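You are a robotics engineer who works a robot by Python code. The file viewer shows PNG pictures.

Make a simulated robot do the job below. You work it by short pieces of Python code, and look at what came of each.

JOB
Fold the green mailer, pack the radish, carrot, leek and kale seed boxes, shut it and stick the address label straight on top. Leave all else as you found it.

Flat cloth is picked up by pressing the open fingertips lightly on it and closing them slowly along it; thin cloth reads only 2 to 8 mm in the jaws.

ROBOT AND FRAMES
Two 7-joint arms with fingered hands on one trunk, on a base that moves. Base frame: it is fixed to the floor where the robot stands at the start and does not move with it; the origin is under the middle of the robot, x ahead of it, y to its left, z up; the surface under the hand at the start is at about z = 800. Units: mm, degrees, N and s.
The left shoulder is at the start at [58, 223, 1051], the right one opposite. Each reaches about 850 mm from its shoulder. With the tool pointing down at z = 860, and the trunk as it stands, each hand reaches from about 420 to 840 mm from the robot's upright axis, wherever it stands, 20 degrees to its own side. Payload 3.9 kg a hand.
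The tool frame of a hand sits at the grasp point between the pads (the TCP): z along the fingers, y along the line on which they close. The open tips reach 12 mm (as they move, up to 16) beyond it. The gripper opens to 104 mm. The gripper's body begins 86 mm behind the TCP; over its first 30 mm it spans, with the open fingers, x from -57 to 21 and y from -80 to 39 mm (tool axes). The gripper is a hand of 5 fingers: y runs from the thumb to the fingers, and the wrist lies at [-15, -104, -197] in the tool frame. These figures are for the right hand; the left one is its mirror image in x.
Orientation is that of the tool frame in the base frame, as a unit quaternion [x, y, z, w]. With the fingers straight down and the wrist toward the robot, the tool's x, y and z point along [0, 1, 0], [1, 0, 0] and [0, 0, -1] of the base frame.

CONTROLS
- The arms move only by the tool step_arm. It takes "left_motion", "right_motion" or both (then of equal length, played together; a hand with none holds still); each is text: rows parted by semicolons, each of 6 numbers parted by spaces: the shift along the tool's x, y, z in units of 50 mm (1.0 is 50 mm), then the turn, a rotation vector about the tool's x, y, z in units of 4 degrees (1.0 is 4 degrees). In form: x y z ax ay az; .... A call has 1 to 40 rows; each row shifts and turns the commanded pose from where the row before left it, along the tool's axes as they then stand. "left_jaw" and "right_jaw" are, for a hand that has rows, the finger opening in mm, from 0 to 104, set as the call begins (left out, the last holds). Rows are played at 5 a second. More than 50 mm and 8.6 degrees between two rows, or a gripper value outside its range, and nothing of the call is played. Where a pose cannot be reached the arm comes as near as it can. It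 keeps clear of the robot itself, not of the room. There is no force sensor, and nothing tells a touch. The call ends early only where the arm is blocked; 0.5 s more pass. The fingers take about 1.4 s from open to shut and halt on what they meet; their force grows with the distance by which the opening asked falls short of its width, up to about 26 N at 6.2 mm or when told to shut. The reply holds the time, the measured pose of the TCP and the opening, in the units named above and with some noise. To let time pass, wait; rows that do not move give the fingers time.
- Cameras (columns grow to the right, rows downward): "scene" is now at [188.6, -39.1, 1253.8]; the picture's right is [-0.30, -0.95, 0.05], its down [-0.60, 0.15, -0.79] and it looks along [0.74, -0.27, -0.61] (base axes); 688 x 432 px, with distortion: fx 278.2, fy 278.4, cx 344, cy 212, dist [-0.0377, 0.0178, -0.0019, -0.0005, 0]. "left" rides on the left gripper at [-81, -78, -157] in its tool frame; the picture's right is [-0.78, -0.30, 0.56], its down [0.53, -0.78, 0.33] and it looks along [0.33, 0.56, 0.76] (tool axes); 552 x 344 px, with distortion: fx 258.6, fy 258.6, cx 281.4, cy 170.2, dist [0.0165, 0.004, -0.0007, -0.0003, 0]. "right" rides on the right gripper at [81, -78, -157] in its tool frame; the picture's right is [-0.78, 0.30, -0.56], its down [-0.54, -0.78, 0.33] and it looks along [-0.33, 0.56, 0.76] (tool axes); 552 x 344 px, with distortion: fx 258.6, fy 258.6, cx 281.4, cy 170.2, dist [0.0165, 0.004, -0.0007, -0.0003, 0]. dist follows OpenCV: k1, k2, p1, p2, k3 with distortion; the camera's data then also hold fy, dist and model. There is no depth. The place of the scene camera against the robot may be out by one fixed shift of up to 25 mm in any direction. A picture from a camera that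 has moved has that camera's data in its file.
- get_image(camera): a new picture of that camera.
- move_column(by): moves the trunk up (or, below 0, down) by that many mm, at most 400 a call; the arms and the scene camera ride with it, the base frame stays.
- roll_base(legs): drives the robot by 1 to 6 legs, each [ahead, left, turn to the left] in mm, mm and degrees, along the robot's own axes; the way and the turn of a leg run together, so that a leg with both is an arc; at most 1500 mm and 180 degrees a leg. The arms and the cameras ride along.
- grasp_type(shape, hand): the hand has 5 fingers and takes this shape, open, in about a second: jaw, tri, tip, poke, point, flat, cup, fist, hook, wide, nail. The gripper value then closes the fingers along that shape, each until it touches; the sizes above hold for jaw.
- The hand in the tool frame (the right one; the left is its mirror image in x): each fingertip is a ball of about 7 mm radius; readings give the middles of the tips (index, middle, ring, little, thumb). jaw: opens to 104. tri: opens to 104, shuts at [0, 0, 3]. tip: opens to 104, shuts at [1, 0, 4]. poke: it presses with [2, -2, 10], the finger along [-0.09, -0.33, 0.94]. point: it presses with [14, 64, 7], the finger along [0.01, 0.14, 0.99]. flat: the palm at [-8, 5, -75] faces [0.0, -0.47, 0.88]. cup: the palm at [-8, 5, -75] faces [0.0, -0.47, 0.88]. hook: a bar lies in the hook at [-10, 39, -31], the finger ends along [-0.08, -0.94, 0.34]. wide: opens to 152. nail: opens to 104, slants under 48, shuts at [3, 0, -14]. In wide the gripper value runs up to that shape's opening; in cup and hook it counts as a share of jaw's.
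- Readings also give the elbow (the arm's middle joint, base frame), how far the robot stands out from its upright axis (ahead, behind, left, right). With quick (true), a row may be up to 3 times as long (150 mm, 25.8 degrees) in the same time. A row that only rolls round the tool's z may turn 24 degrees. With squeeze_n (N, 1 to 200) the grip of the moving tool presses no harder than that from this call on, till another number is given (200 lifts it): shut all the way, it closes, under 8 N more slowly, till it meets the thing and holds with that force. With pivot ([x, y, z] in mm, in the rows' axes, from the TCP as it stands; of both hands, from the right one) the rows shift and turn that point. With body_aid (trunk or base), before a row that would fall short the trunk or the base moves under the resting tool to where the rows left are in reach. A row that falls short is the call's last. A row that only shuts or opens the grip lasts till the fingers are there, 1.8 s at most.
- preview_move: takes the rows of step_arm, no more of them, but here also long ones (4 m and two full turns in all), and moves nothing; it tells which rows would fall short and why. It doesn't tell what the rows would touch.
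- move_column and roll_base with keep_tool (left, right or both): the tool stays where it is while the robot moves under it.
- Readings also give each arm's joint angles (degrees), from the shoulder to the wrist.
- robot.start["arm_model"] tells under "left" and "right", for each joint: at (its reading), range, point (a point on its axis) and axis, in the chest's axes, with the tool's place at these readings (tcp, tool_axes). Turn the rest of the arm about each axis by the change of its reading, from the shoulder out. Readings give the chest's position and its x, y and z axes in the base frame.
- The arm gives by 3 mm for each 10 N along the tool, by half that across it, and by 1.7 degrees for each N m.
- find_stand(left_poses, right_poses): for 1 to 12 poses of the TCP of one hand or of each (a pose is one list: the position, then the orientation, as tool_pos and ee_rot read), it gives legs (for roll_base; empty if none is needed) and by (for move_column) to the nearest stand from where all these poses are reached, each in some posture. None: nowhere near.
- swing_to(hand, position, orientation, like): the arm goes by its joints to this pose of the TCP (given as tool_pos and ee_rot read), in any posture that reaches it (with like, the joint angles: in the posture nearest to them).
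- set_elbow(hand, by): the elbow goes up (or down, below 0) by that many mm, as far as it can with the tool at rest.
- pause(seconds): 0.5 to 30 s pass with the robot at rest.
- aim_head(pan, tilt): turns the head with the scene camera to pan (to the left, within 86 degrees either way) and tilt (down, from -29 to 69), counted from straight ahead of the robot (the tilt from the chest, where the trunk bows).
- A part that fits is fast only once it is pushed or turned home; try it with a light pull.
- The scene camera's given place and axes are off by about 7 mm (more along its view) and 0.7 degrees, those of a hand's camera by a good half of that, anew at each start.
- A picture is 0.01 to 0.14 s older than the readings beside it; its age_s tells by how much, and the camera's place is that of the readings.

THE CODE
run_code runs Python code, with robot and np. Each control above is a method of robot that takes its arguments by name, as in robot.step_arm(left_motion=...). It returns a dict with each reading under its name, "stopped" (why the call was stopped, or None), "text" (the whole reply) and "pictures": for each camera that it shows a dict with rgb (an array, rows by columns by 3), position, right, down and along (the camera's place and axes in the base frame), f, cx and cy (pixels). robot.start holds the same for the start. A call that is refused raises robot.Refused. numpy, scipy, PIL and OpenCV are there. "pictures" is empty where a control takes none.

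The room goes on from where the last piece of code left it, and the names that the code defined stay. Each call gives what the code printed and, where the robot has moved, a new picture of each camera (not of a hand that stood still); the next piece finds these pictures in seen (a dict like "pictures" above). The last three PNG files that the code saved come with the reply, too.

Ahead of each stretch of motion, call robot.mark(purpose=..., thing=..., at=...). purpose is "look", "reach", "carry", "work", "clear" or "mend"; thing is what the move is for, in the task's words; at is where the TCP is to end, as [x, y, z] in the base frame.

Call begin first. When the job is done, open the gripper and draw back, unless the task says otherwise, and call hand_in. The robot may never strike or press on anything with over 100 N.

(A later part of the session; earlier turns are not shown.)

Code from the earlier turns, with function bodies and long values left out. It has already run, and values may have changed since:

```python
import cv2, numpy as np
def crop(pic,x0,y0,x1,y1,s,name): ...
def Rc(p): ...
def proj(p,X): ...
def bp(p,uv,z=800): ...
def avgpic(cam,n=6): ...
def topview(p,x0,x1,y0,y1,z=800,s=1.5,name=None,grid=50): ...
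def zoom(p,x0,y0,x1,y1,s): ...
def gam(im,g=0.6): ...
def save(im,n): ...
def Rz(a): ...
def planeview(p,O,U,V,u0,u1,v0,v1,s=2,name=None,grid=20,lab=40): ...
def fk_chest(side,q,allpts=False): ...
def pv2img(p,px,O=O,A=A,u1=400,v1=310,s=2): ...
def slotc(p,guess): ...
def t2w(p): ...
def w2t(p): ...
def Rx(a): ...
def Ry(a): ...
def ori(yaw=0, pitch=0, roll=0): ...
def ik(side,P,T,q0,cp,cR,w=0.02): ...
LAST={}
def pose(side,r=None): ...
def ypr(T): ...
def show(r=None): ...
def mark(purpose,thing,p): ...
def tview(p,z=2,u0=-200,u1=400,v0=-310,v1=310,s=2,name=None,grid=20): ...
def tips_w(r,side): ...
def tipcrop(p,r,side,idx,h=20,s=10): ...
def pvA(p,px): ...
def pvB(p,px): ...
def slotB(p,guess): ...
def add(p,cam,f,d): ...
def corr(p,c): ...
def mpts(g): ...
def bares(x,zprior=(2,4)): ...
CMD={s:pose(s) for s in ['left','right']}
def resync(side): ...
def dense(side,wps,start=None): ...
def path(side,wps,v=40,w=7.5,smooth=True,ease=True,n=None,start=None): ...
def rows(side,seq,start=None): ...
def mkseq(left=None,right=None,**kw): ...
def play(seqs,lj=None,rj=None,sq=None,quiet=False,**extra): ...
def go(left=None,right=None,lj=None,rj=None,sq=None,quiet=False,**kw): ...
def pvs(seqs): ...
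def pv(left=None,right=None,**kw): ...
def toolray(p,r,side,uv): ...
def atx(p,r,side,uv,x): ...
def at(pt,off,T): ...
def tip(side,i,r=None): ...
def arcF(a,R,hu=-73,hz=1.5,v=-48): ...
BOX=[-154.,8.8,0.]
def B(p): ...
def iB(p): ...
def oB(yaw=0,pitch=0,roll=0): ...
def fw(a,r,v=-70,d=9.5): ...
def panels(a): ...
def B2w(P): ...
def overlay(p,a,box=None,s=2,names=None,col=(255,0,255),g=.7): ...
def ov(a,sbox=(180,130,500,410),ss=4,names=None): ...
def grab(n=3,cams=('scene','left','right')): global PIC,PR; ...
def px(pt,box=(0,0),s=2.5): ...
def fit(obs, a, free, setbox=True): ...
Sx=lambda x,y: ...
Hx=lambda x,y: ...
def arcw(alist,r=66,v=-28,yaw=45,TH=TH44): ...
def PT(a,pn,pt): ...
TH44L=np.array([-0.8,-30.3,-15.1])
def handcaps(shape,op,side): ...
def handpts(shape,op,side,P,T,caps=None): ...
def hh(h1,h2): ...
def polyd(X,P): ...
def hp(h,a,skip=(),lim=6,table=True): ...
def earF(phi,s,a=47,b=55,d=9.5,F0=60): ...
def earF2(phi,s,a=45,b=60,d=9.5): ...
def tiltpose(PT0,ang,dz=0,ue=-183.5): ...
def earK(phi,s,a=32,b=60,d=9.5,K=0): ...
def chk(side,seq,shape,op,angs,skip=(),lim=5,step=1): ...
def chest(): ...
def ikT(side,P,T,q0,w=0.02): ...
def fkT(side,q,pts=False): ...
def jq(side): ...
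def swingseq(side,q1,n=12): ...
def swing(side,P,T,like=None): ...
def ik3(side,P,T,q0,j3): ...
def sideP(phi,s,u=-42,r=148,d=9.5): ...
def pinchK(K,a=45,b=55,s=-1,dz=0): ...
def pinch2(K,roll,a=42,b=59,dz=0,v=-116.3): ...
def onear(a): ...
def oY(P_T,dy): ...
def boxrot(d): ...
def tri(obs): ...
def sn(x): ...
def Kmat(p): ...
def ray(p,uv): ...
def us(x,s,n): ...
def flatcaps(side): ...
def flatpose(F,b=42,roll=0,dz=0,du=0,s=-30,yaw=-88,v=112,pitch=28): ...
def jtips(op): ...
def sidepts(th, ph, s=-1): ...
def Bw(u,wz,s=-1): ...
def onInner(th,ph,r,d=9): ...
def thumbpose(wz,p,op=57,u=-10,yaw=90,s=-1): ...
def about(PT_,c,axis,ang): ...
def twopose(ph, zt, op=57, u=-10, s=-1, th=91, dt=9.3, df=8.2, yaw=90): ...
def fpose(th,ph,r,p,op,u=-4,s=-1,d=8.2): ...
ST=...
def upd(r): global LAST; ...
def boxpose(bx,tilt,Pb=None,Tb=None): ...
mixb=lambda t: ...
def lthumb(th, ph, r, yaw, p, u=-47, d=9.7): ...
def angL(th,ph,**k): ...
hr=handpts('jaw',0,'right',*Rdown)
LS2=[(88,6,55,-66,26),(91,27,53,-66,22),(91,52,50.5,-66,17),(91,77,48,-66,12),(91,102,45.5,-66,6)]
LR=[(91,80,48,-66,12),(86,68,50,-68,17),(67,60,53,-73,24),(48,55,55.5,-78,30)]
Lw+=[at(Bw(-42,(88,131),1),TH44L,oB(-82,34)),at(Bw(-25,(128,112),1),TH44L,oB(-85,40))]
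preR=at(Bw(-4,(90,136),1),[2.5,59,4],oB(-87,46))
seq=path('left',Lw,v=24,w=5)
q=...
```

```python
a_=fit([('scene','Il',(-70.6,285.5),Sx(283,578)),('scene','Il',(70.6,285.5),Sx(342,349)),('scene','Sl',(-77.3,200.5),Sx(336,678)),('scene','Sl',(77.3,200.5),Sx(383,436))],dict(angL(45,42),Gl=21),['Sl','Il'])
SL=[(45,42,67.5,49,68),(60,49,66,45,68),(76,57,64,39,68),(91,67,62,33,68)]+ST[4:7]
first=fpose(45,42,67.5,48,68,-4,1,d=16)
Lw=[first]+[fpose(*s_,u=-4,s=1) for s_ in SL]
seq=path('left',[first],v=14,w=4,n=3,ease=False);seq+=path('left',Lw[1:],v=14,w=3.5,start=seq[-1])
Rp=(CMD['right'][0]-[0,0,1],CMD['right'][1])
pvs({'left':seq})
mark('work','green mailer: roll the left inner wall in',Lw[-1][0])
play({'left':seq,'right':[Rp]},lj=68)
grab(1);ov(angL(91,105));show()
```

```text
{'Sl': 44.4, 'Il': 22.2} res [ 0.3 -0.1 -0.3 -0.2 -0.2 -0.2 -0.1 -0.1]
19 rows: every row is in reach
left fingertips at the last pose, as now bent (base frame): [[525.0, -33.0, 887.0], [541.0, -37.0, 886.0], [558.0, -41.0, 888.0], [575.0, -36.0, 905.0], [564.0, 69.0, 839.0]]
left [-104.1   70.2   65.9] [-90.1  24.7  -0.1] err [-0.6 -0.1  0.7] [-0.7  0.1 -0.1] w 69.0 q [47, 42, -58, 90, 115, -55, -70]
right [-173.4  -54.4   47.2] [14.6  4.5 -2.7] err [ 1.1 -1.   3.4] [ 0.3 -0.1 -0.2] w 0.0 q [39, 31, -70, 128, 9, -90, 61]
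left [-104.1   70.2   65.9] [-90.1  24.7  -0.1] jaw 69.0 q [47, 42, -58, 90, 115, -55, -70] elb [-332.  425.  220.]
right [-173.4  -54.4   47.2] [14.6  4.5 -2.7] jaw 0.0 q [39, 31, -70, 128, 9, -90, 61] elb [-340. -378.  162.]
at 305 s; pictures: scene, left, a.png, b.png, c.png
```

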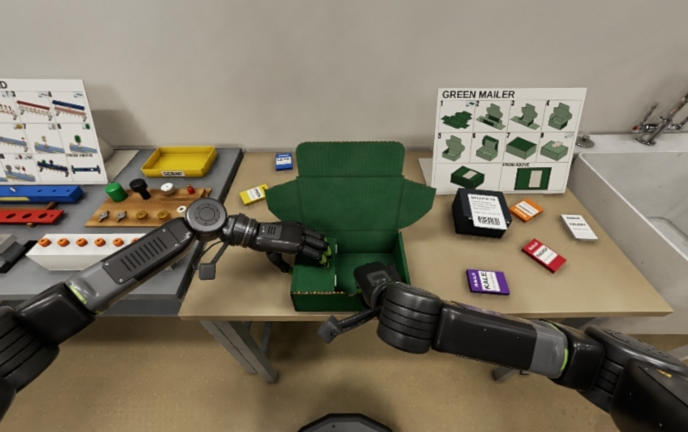

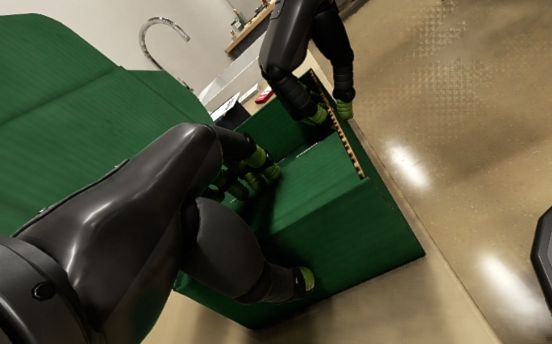

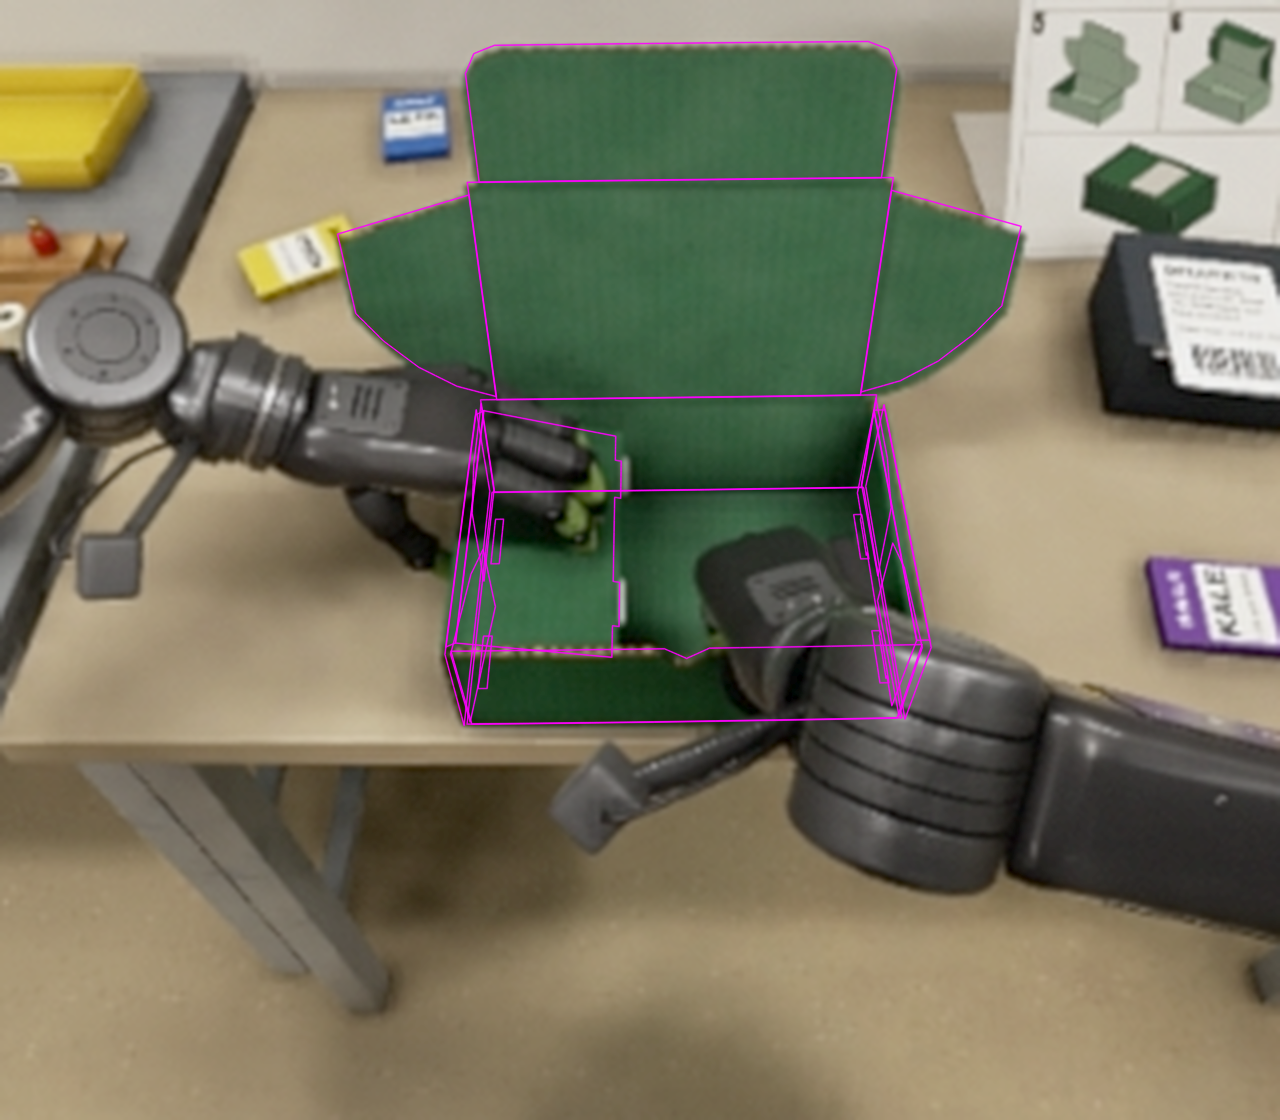

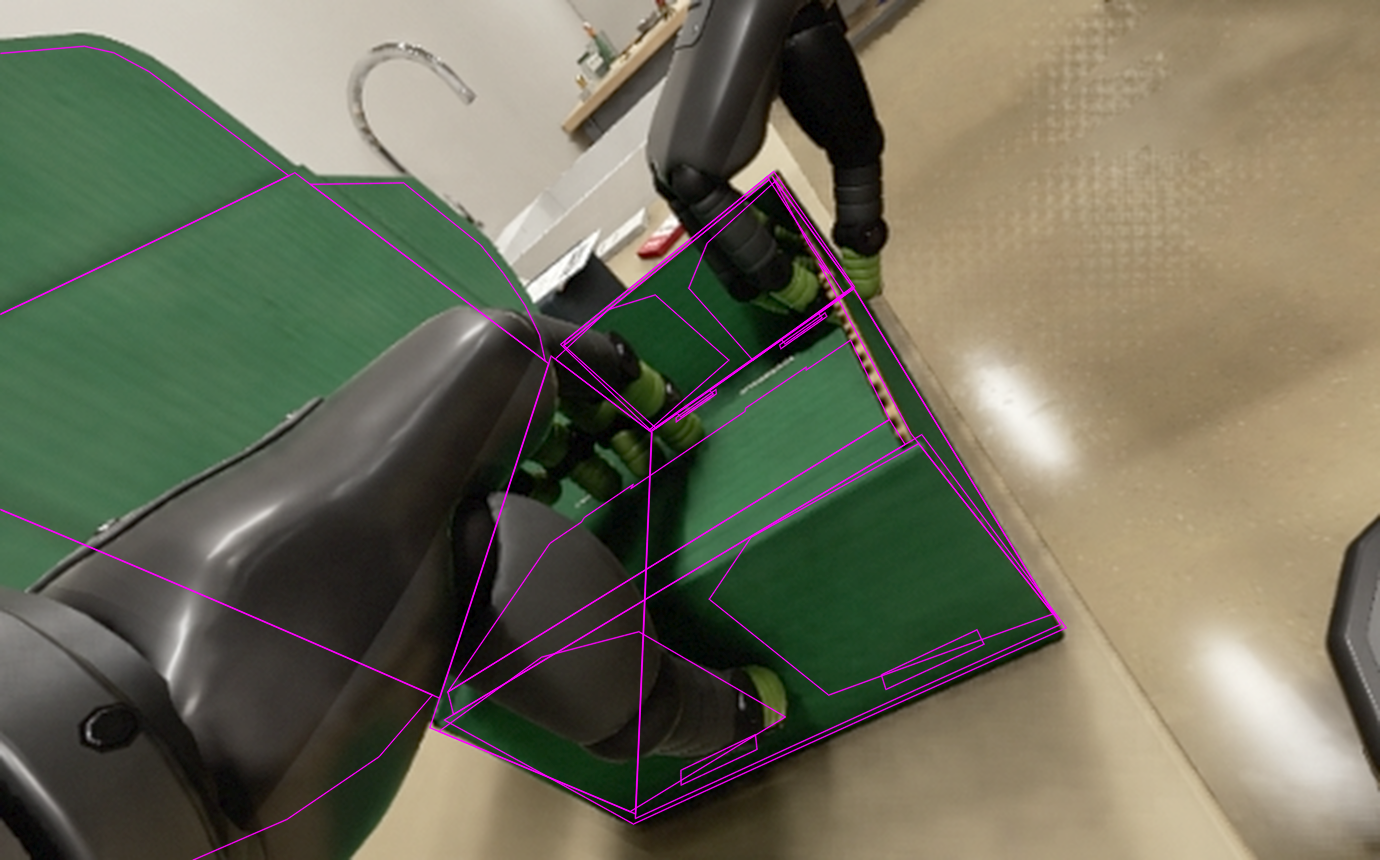

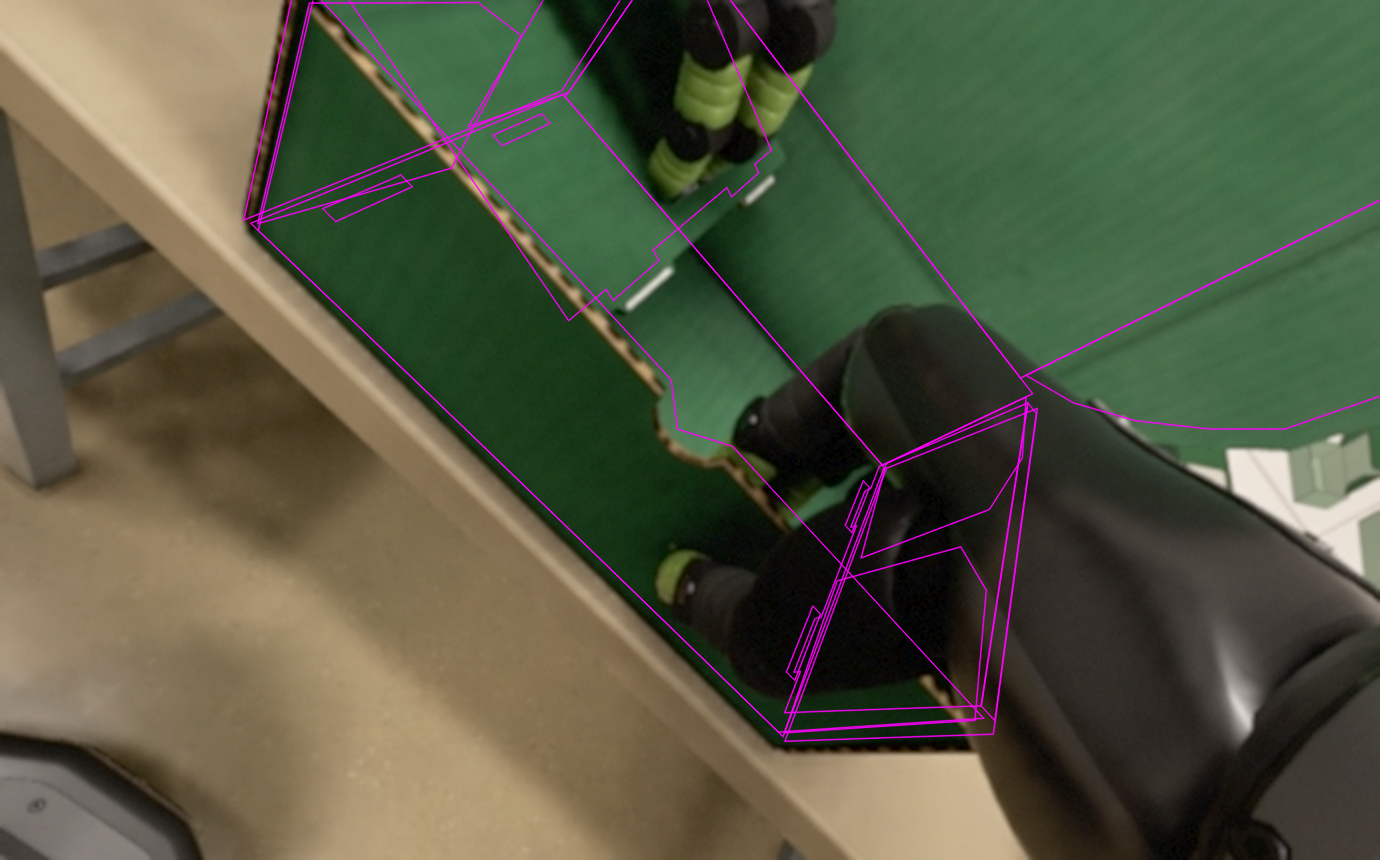

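```python
mark('work','green mailer: roll the left inner wall down',fpose(*ST[9],u=-4,s=1)[0])
for s_ in ST[7:10]:
    go([fpose(*s_,u=-4,s=1)],lj=s_[4],sq=14,n=2,v=14,w=4.5,ease=False)
grab(1);ov(angL(91,156));show()
```

```text
left [-102.8   72.9   54.4] [-90.1  21.3   0.1] err [0.7 1.  2.1] [-0.3 -0.1 -0.1] w 60.8 q [49, 42, -62, 90, 112, -54, -68]
left [-104.    76.7   46.5] [-89.9  13.   -0.1] err [-0.5  0.8  1.7] [-0.   0.   0.1] w 48.7 q [53, 42, -66, 92, 104, -55, -59]
left [-103.1   82.4   41.2] [-89.9   4.2  -0. ] err [0.4 0.3 1.5] [-0.2  0.   0. ] w 33.6 q [58, 41, -71, 94, 95, -58, -50]
left [-103.1   82.4   41.2] [-89.9   4.2  -0. ] jaw 33.6 q [58, 41, -71, 94, 95, -58, -50] elb [-302.  421.  253.]
right [-173.2  -54.4   47.1] [14.6  4.4 -2.9] jaw 0.0 q [39, 31, -70, 128, 9, -90, 61] elb [-340. -378.  162.]
at 309 s; pictures: scene, left, a.png, b.png, c.png
```

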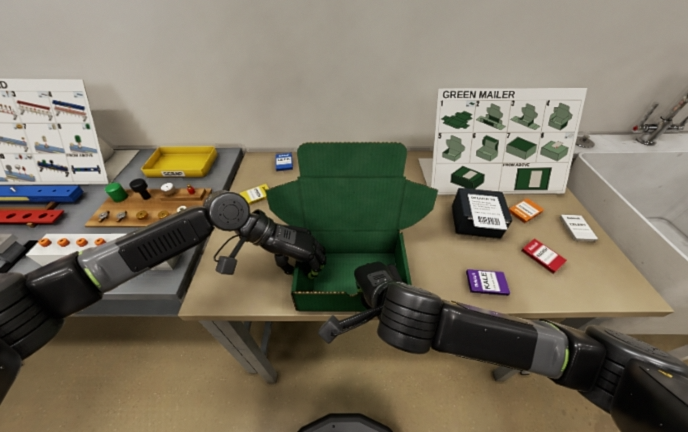

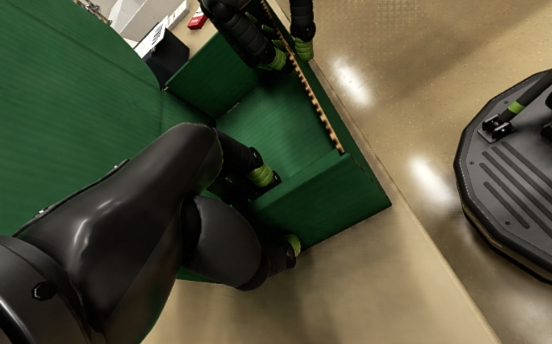

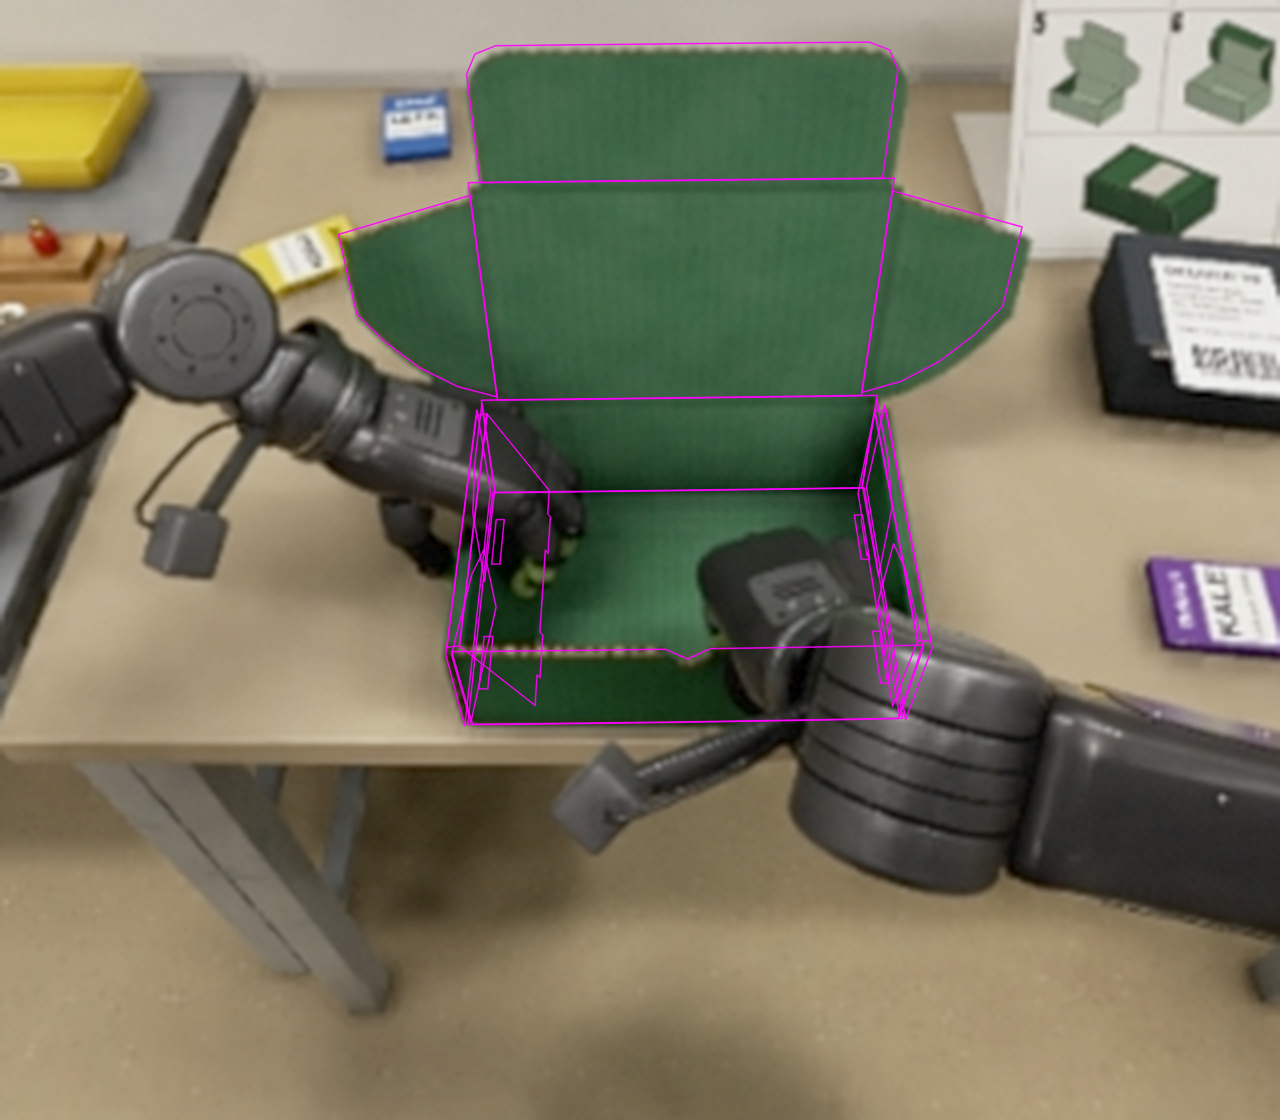

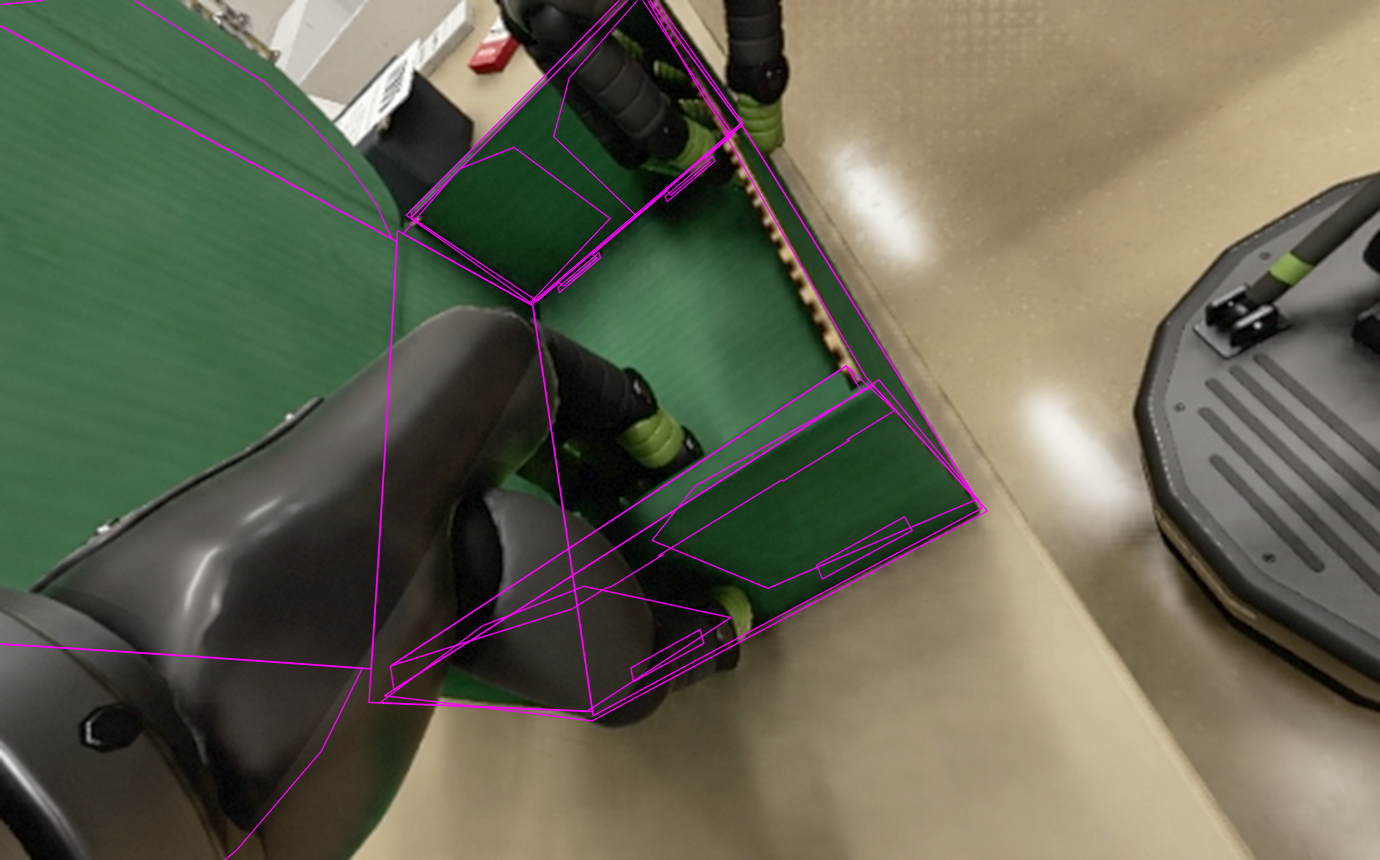

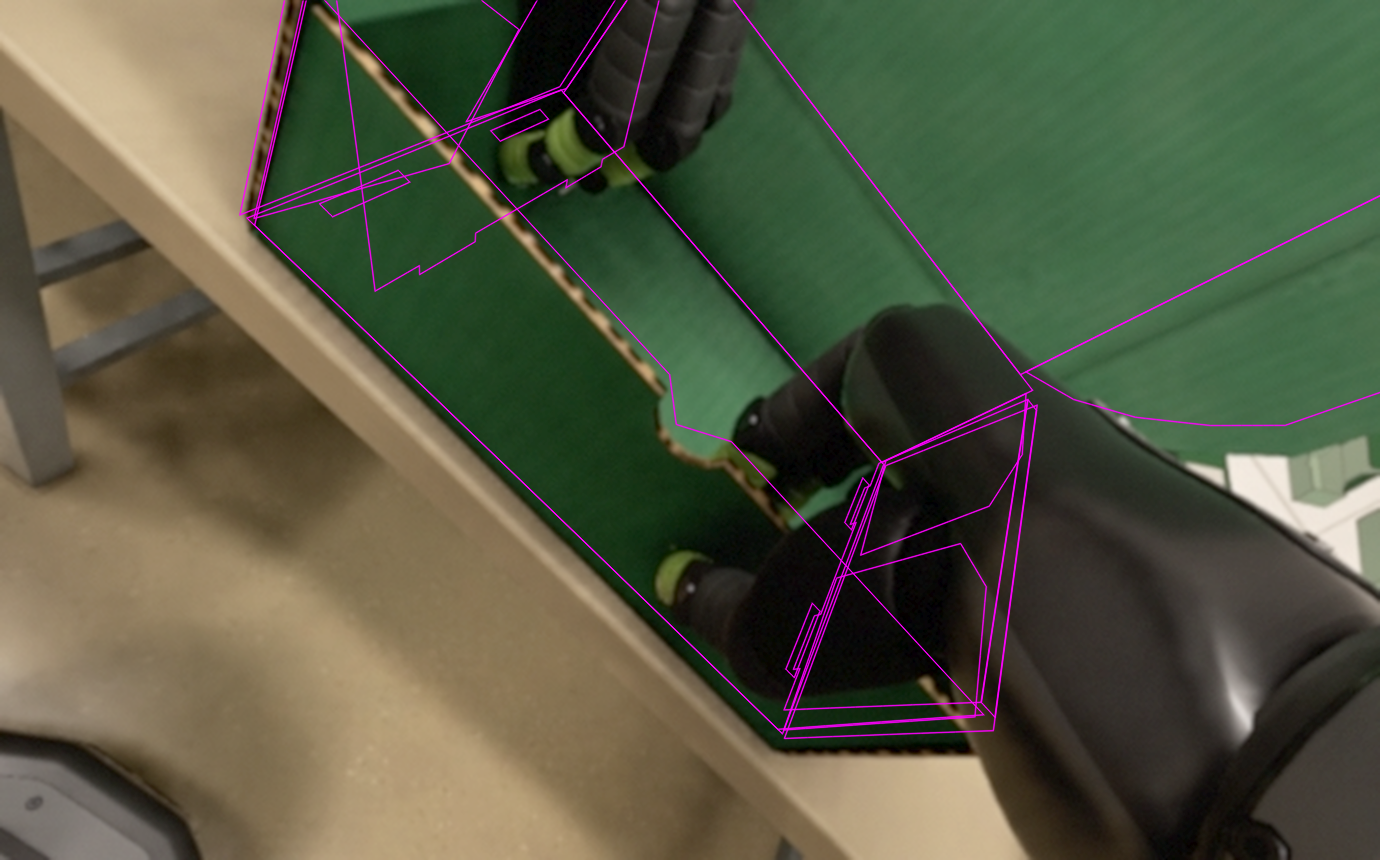

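```python
BOX[1]-=1.5
w_=(B([-6.5,113,41]),oB(-90,5))
mark('work','green mailer: press the left inner wall out against the ears',w_[0])
go([w_],lj=0,sq=200,n=5,ease=False)
grab(1);ov(angL(90,180));show()
```

```text
left [-104.2   91.1   41.3] [-90.2   4.8   0.2] err [-0.7  2.6  0.3] [ 0.2 -0.2 -0.2] w 13.7 q [57, 42, -70, 93, 97, -58, -52]
left [-104.2   91.1   41.3] [-90.2   4.8   0.2] jaw 13.7 q [57, 42, -70, 93, 97, -58, -52] elb [-304.  421.  250.]
right [-173.7  -56.4   47.4] [14.6  4.5 -3. ] jaw 0.0 q [39, 31, -70, 128, 9, -90, 61] elb [-341. -382.  166.]
at 310 s; pictures: scene, left, a.png, b.png, c.png
```

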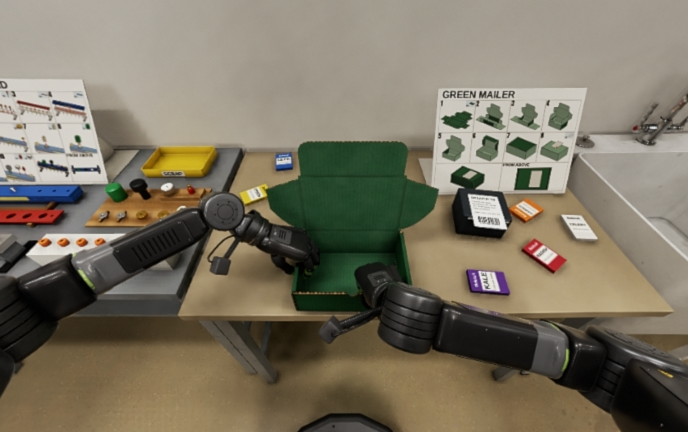

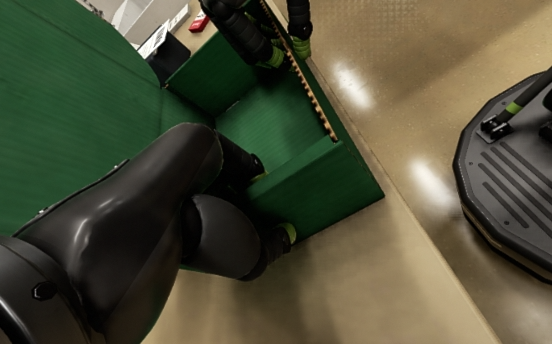

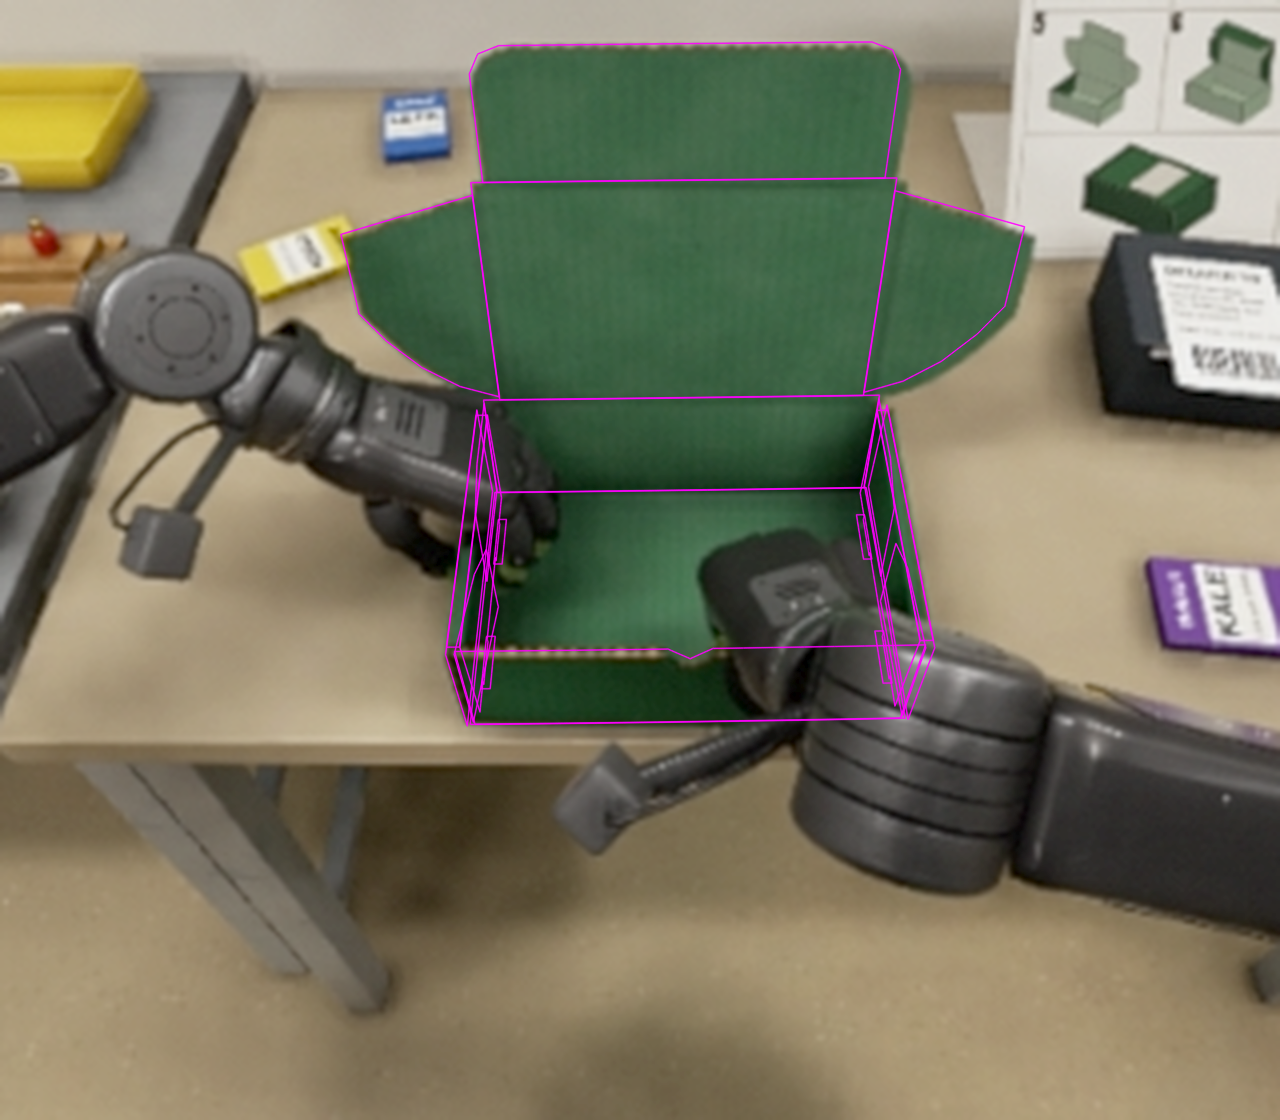

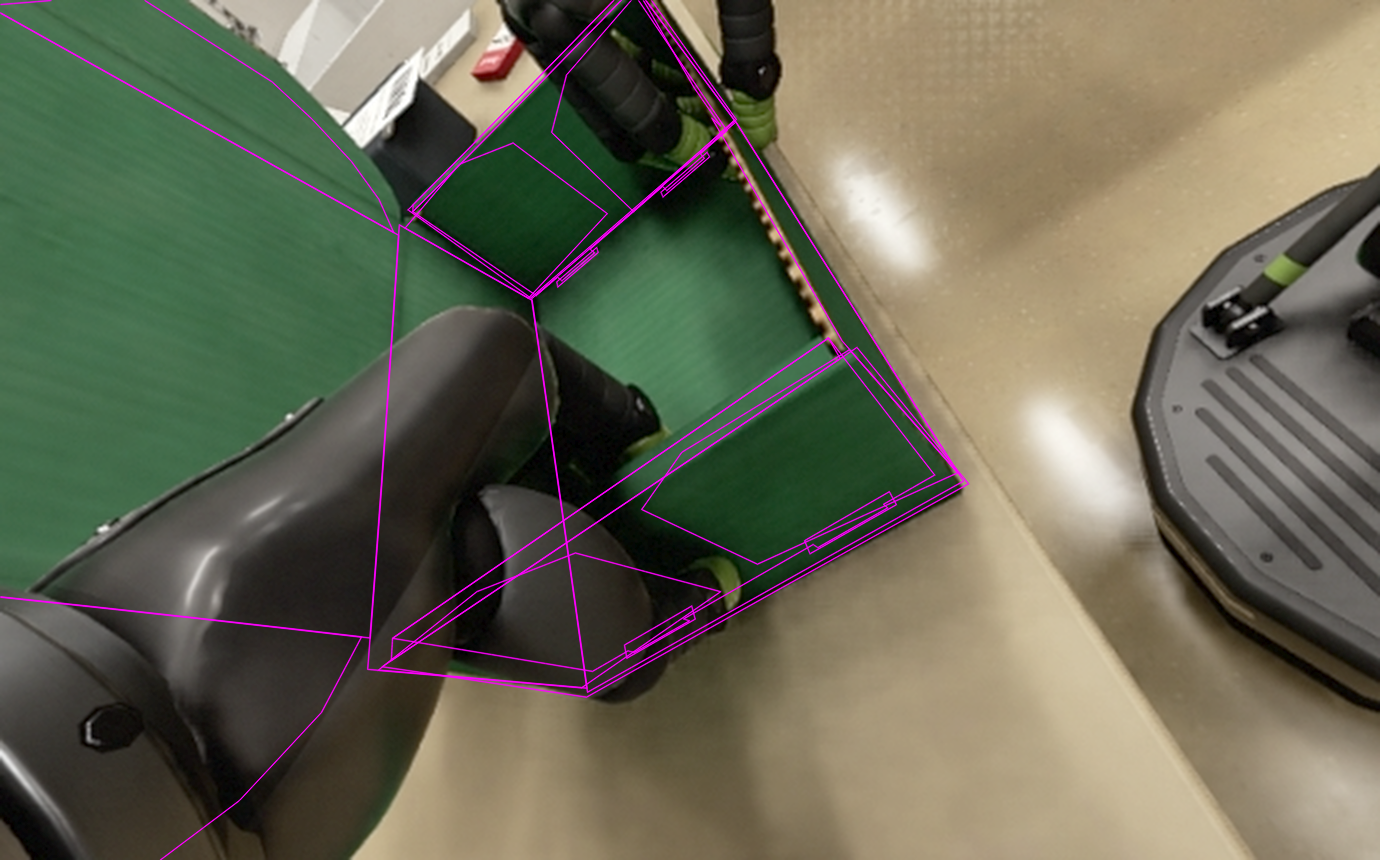

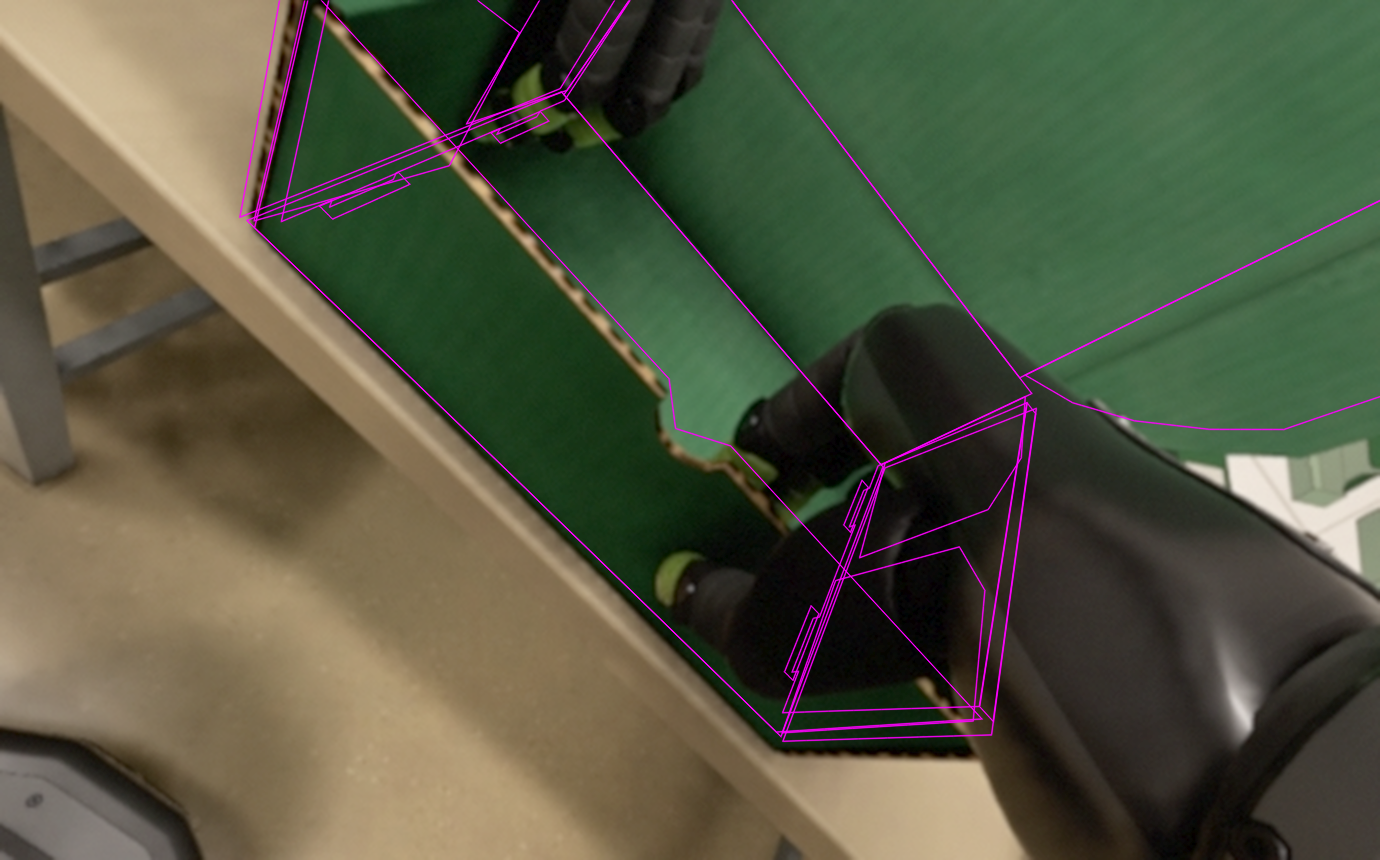

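```python
w_=(CMD['left'][0]+[0,5.5,1.5],oB(-90,7))
go([w_],lj=0,sq=200,n=3,ease=False)
show()
```

```text
left [-103.3   94.6   44.5] [-90.2   7.1   0.1] err [0.2 0.6 2. ] [-0.1 -0.1 -0.2] w 6.5 q [56, 43, -68, 93, 99, -58, -55]
left [-103.3   94.6   44.5] [-90.2   7.1   0.1] jaw 6.5 q [56, 43, -68, 93, 99, -58, -55] elb [-312.  425.  250.]
right [-173.1  -54.6   46.4] [14.6  4.5 -2.8] jaw 0.0 q [39, 31, -70, 128, 9, -90, 61] elb [-342. -378.  165.]
at 312 s; pictures: scene, left
```

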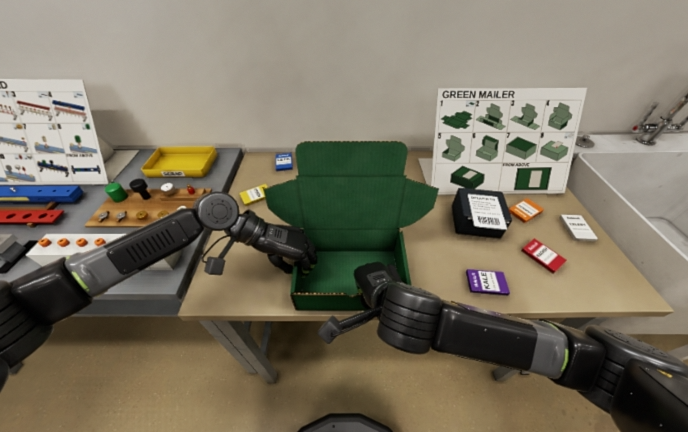

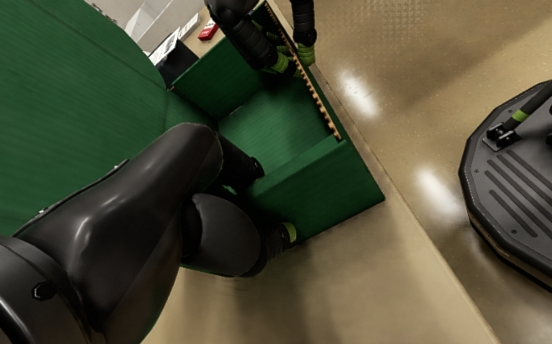

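```python
w_=(CMD['left'][0]+[0,.5,-7.5],oB(-90,-3))
mark('work','green mailer: press the left wall down so the tabs drop in',w_[0])
go([w_],n=4,ease=False)
grab(1);ov(angL(90,180));show()
print(LAST['text'])
```

```text
left [-104.    92.9   39.5] [-90.1  -2.6   0.1] err [-0.5 -1.6  4.5] [-0.4 -0.1 -0.1] w 7.6 q [62, 40, -75, 94, 91, -61, -45]
left [-104.    92.9   39.5] [-90.1  -2.6   0.1] jaw 7.6 q [62, 40, -75, 94, 91, -61, -45] elb [-287.  416.  266.]
right [-172.2  -53.5   47.1] [14.8  4.5 -2.7] jaw 0.0 q [39, 31, -70, 128, 9, -90, 61] elb [-341. -379.  165.]
clock: 313.4
left_tool_pos: [555.0, 39.8, 839.5]
left_ee_rot: [0.987, -0.156, 0.004, -0.022]
left_grip_width: 7.6
left_shape: jaw
left_fingertips: [[-2.6, 9.0, 2.2], [10.7, 10.2, 1.9], [26.9, 10.6, -1.1], [45.3, 9.9, -12.4], [0.7, -8.8, 2.0]]
left_joint angles: [61.9, 40.2, -74.7, 94.4, 90.9, -60.9, -44.8]
left_elbow: [479.8, 403.6, 1065.8]
right_tool_pos: [445.1, -78.6, 847.1]
right_ee_rot: [0.726, 0.686, 0.01, 0.045]
right_grip_width: 0.0
right_shape: jaw
right_fingertips: [[4.7, 5.2, 3.2], [-11.2, 1.7, 4.0], [-28.1, -1.4, -1.3], [-41.9, 0.7, -12.2], [-0.9, -8.5, 2.1]]
right_joint angles: [39.3, 30.8, -70.2, 127.8, 9.0, -90.1, 61.1]
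right_elbow: [183.9, -336.8, 965.3]
left joints allow a turn about the tool's z of: [140.0, -190.0]
trunk travel left (down, up): [-306.0, 85.0]
robot x, y, heading: [107.6, 81.5, -18.0]
stands out: [504.0, 364.0, 494.0, 445.0]
chest position: [90.4, 88.1, 1191.7]
chest axes: [[0.9496, -0.3122, -0.0285], [0.3124, 0.95, 0.0], [0.0271, -0.0089, 0.9996]]
head pan, tilt: [-0.1, 44.0]
at 313 s; pictures: scene, left, a.png, b.png, c.png
```

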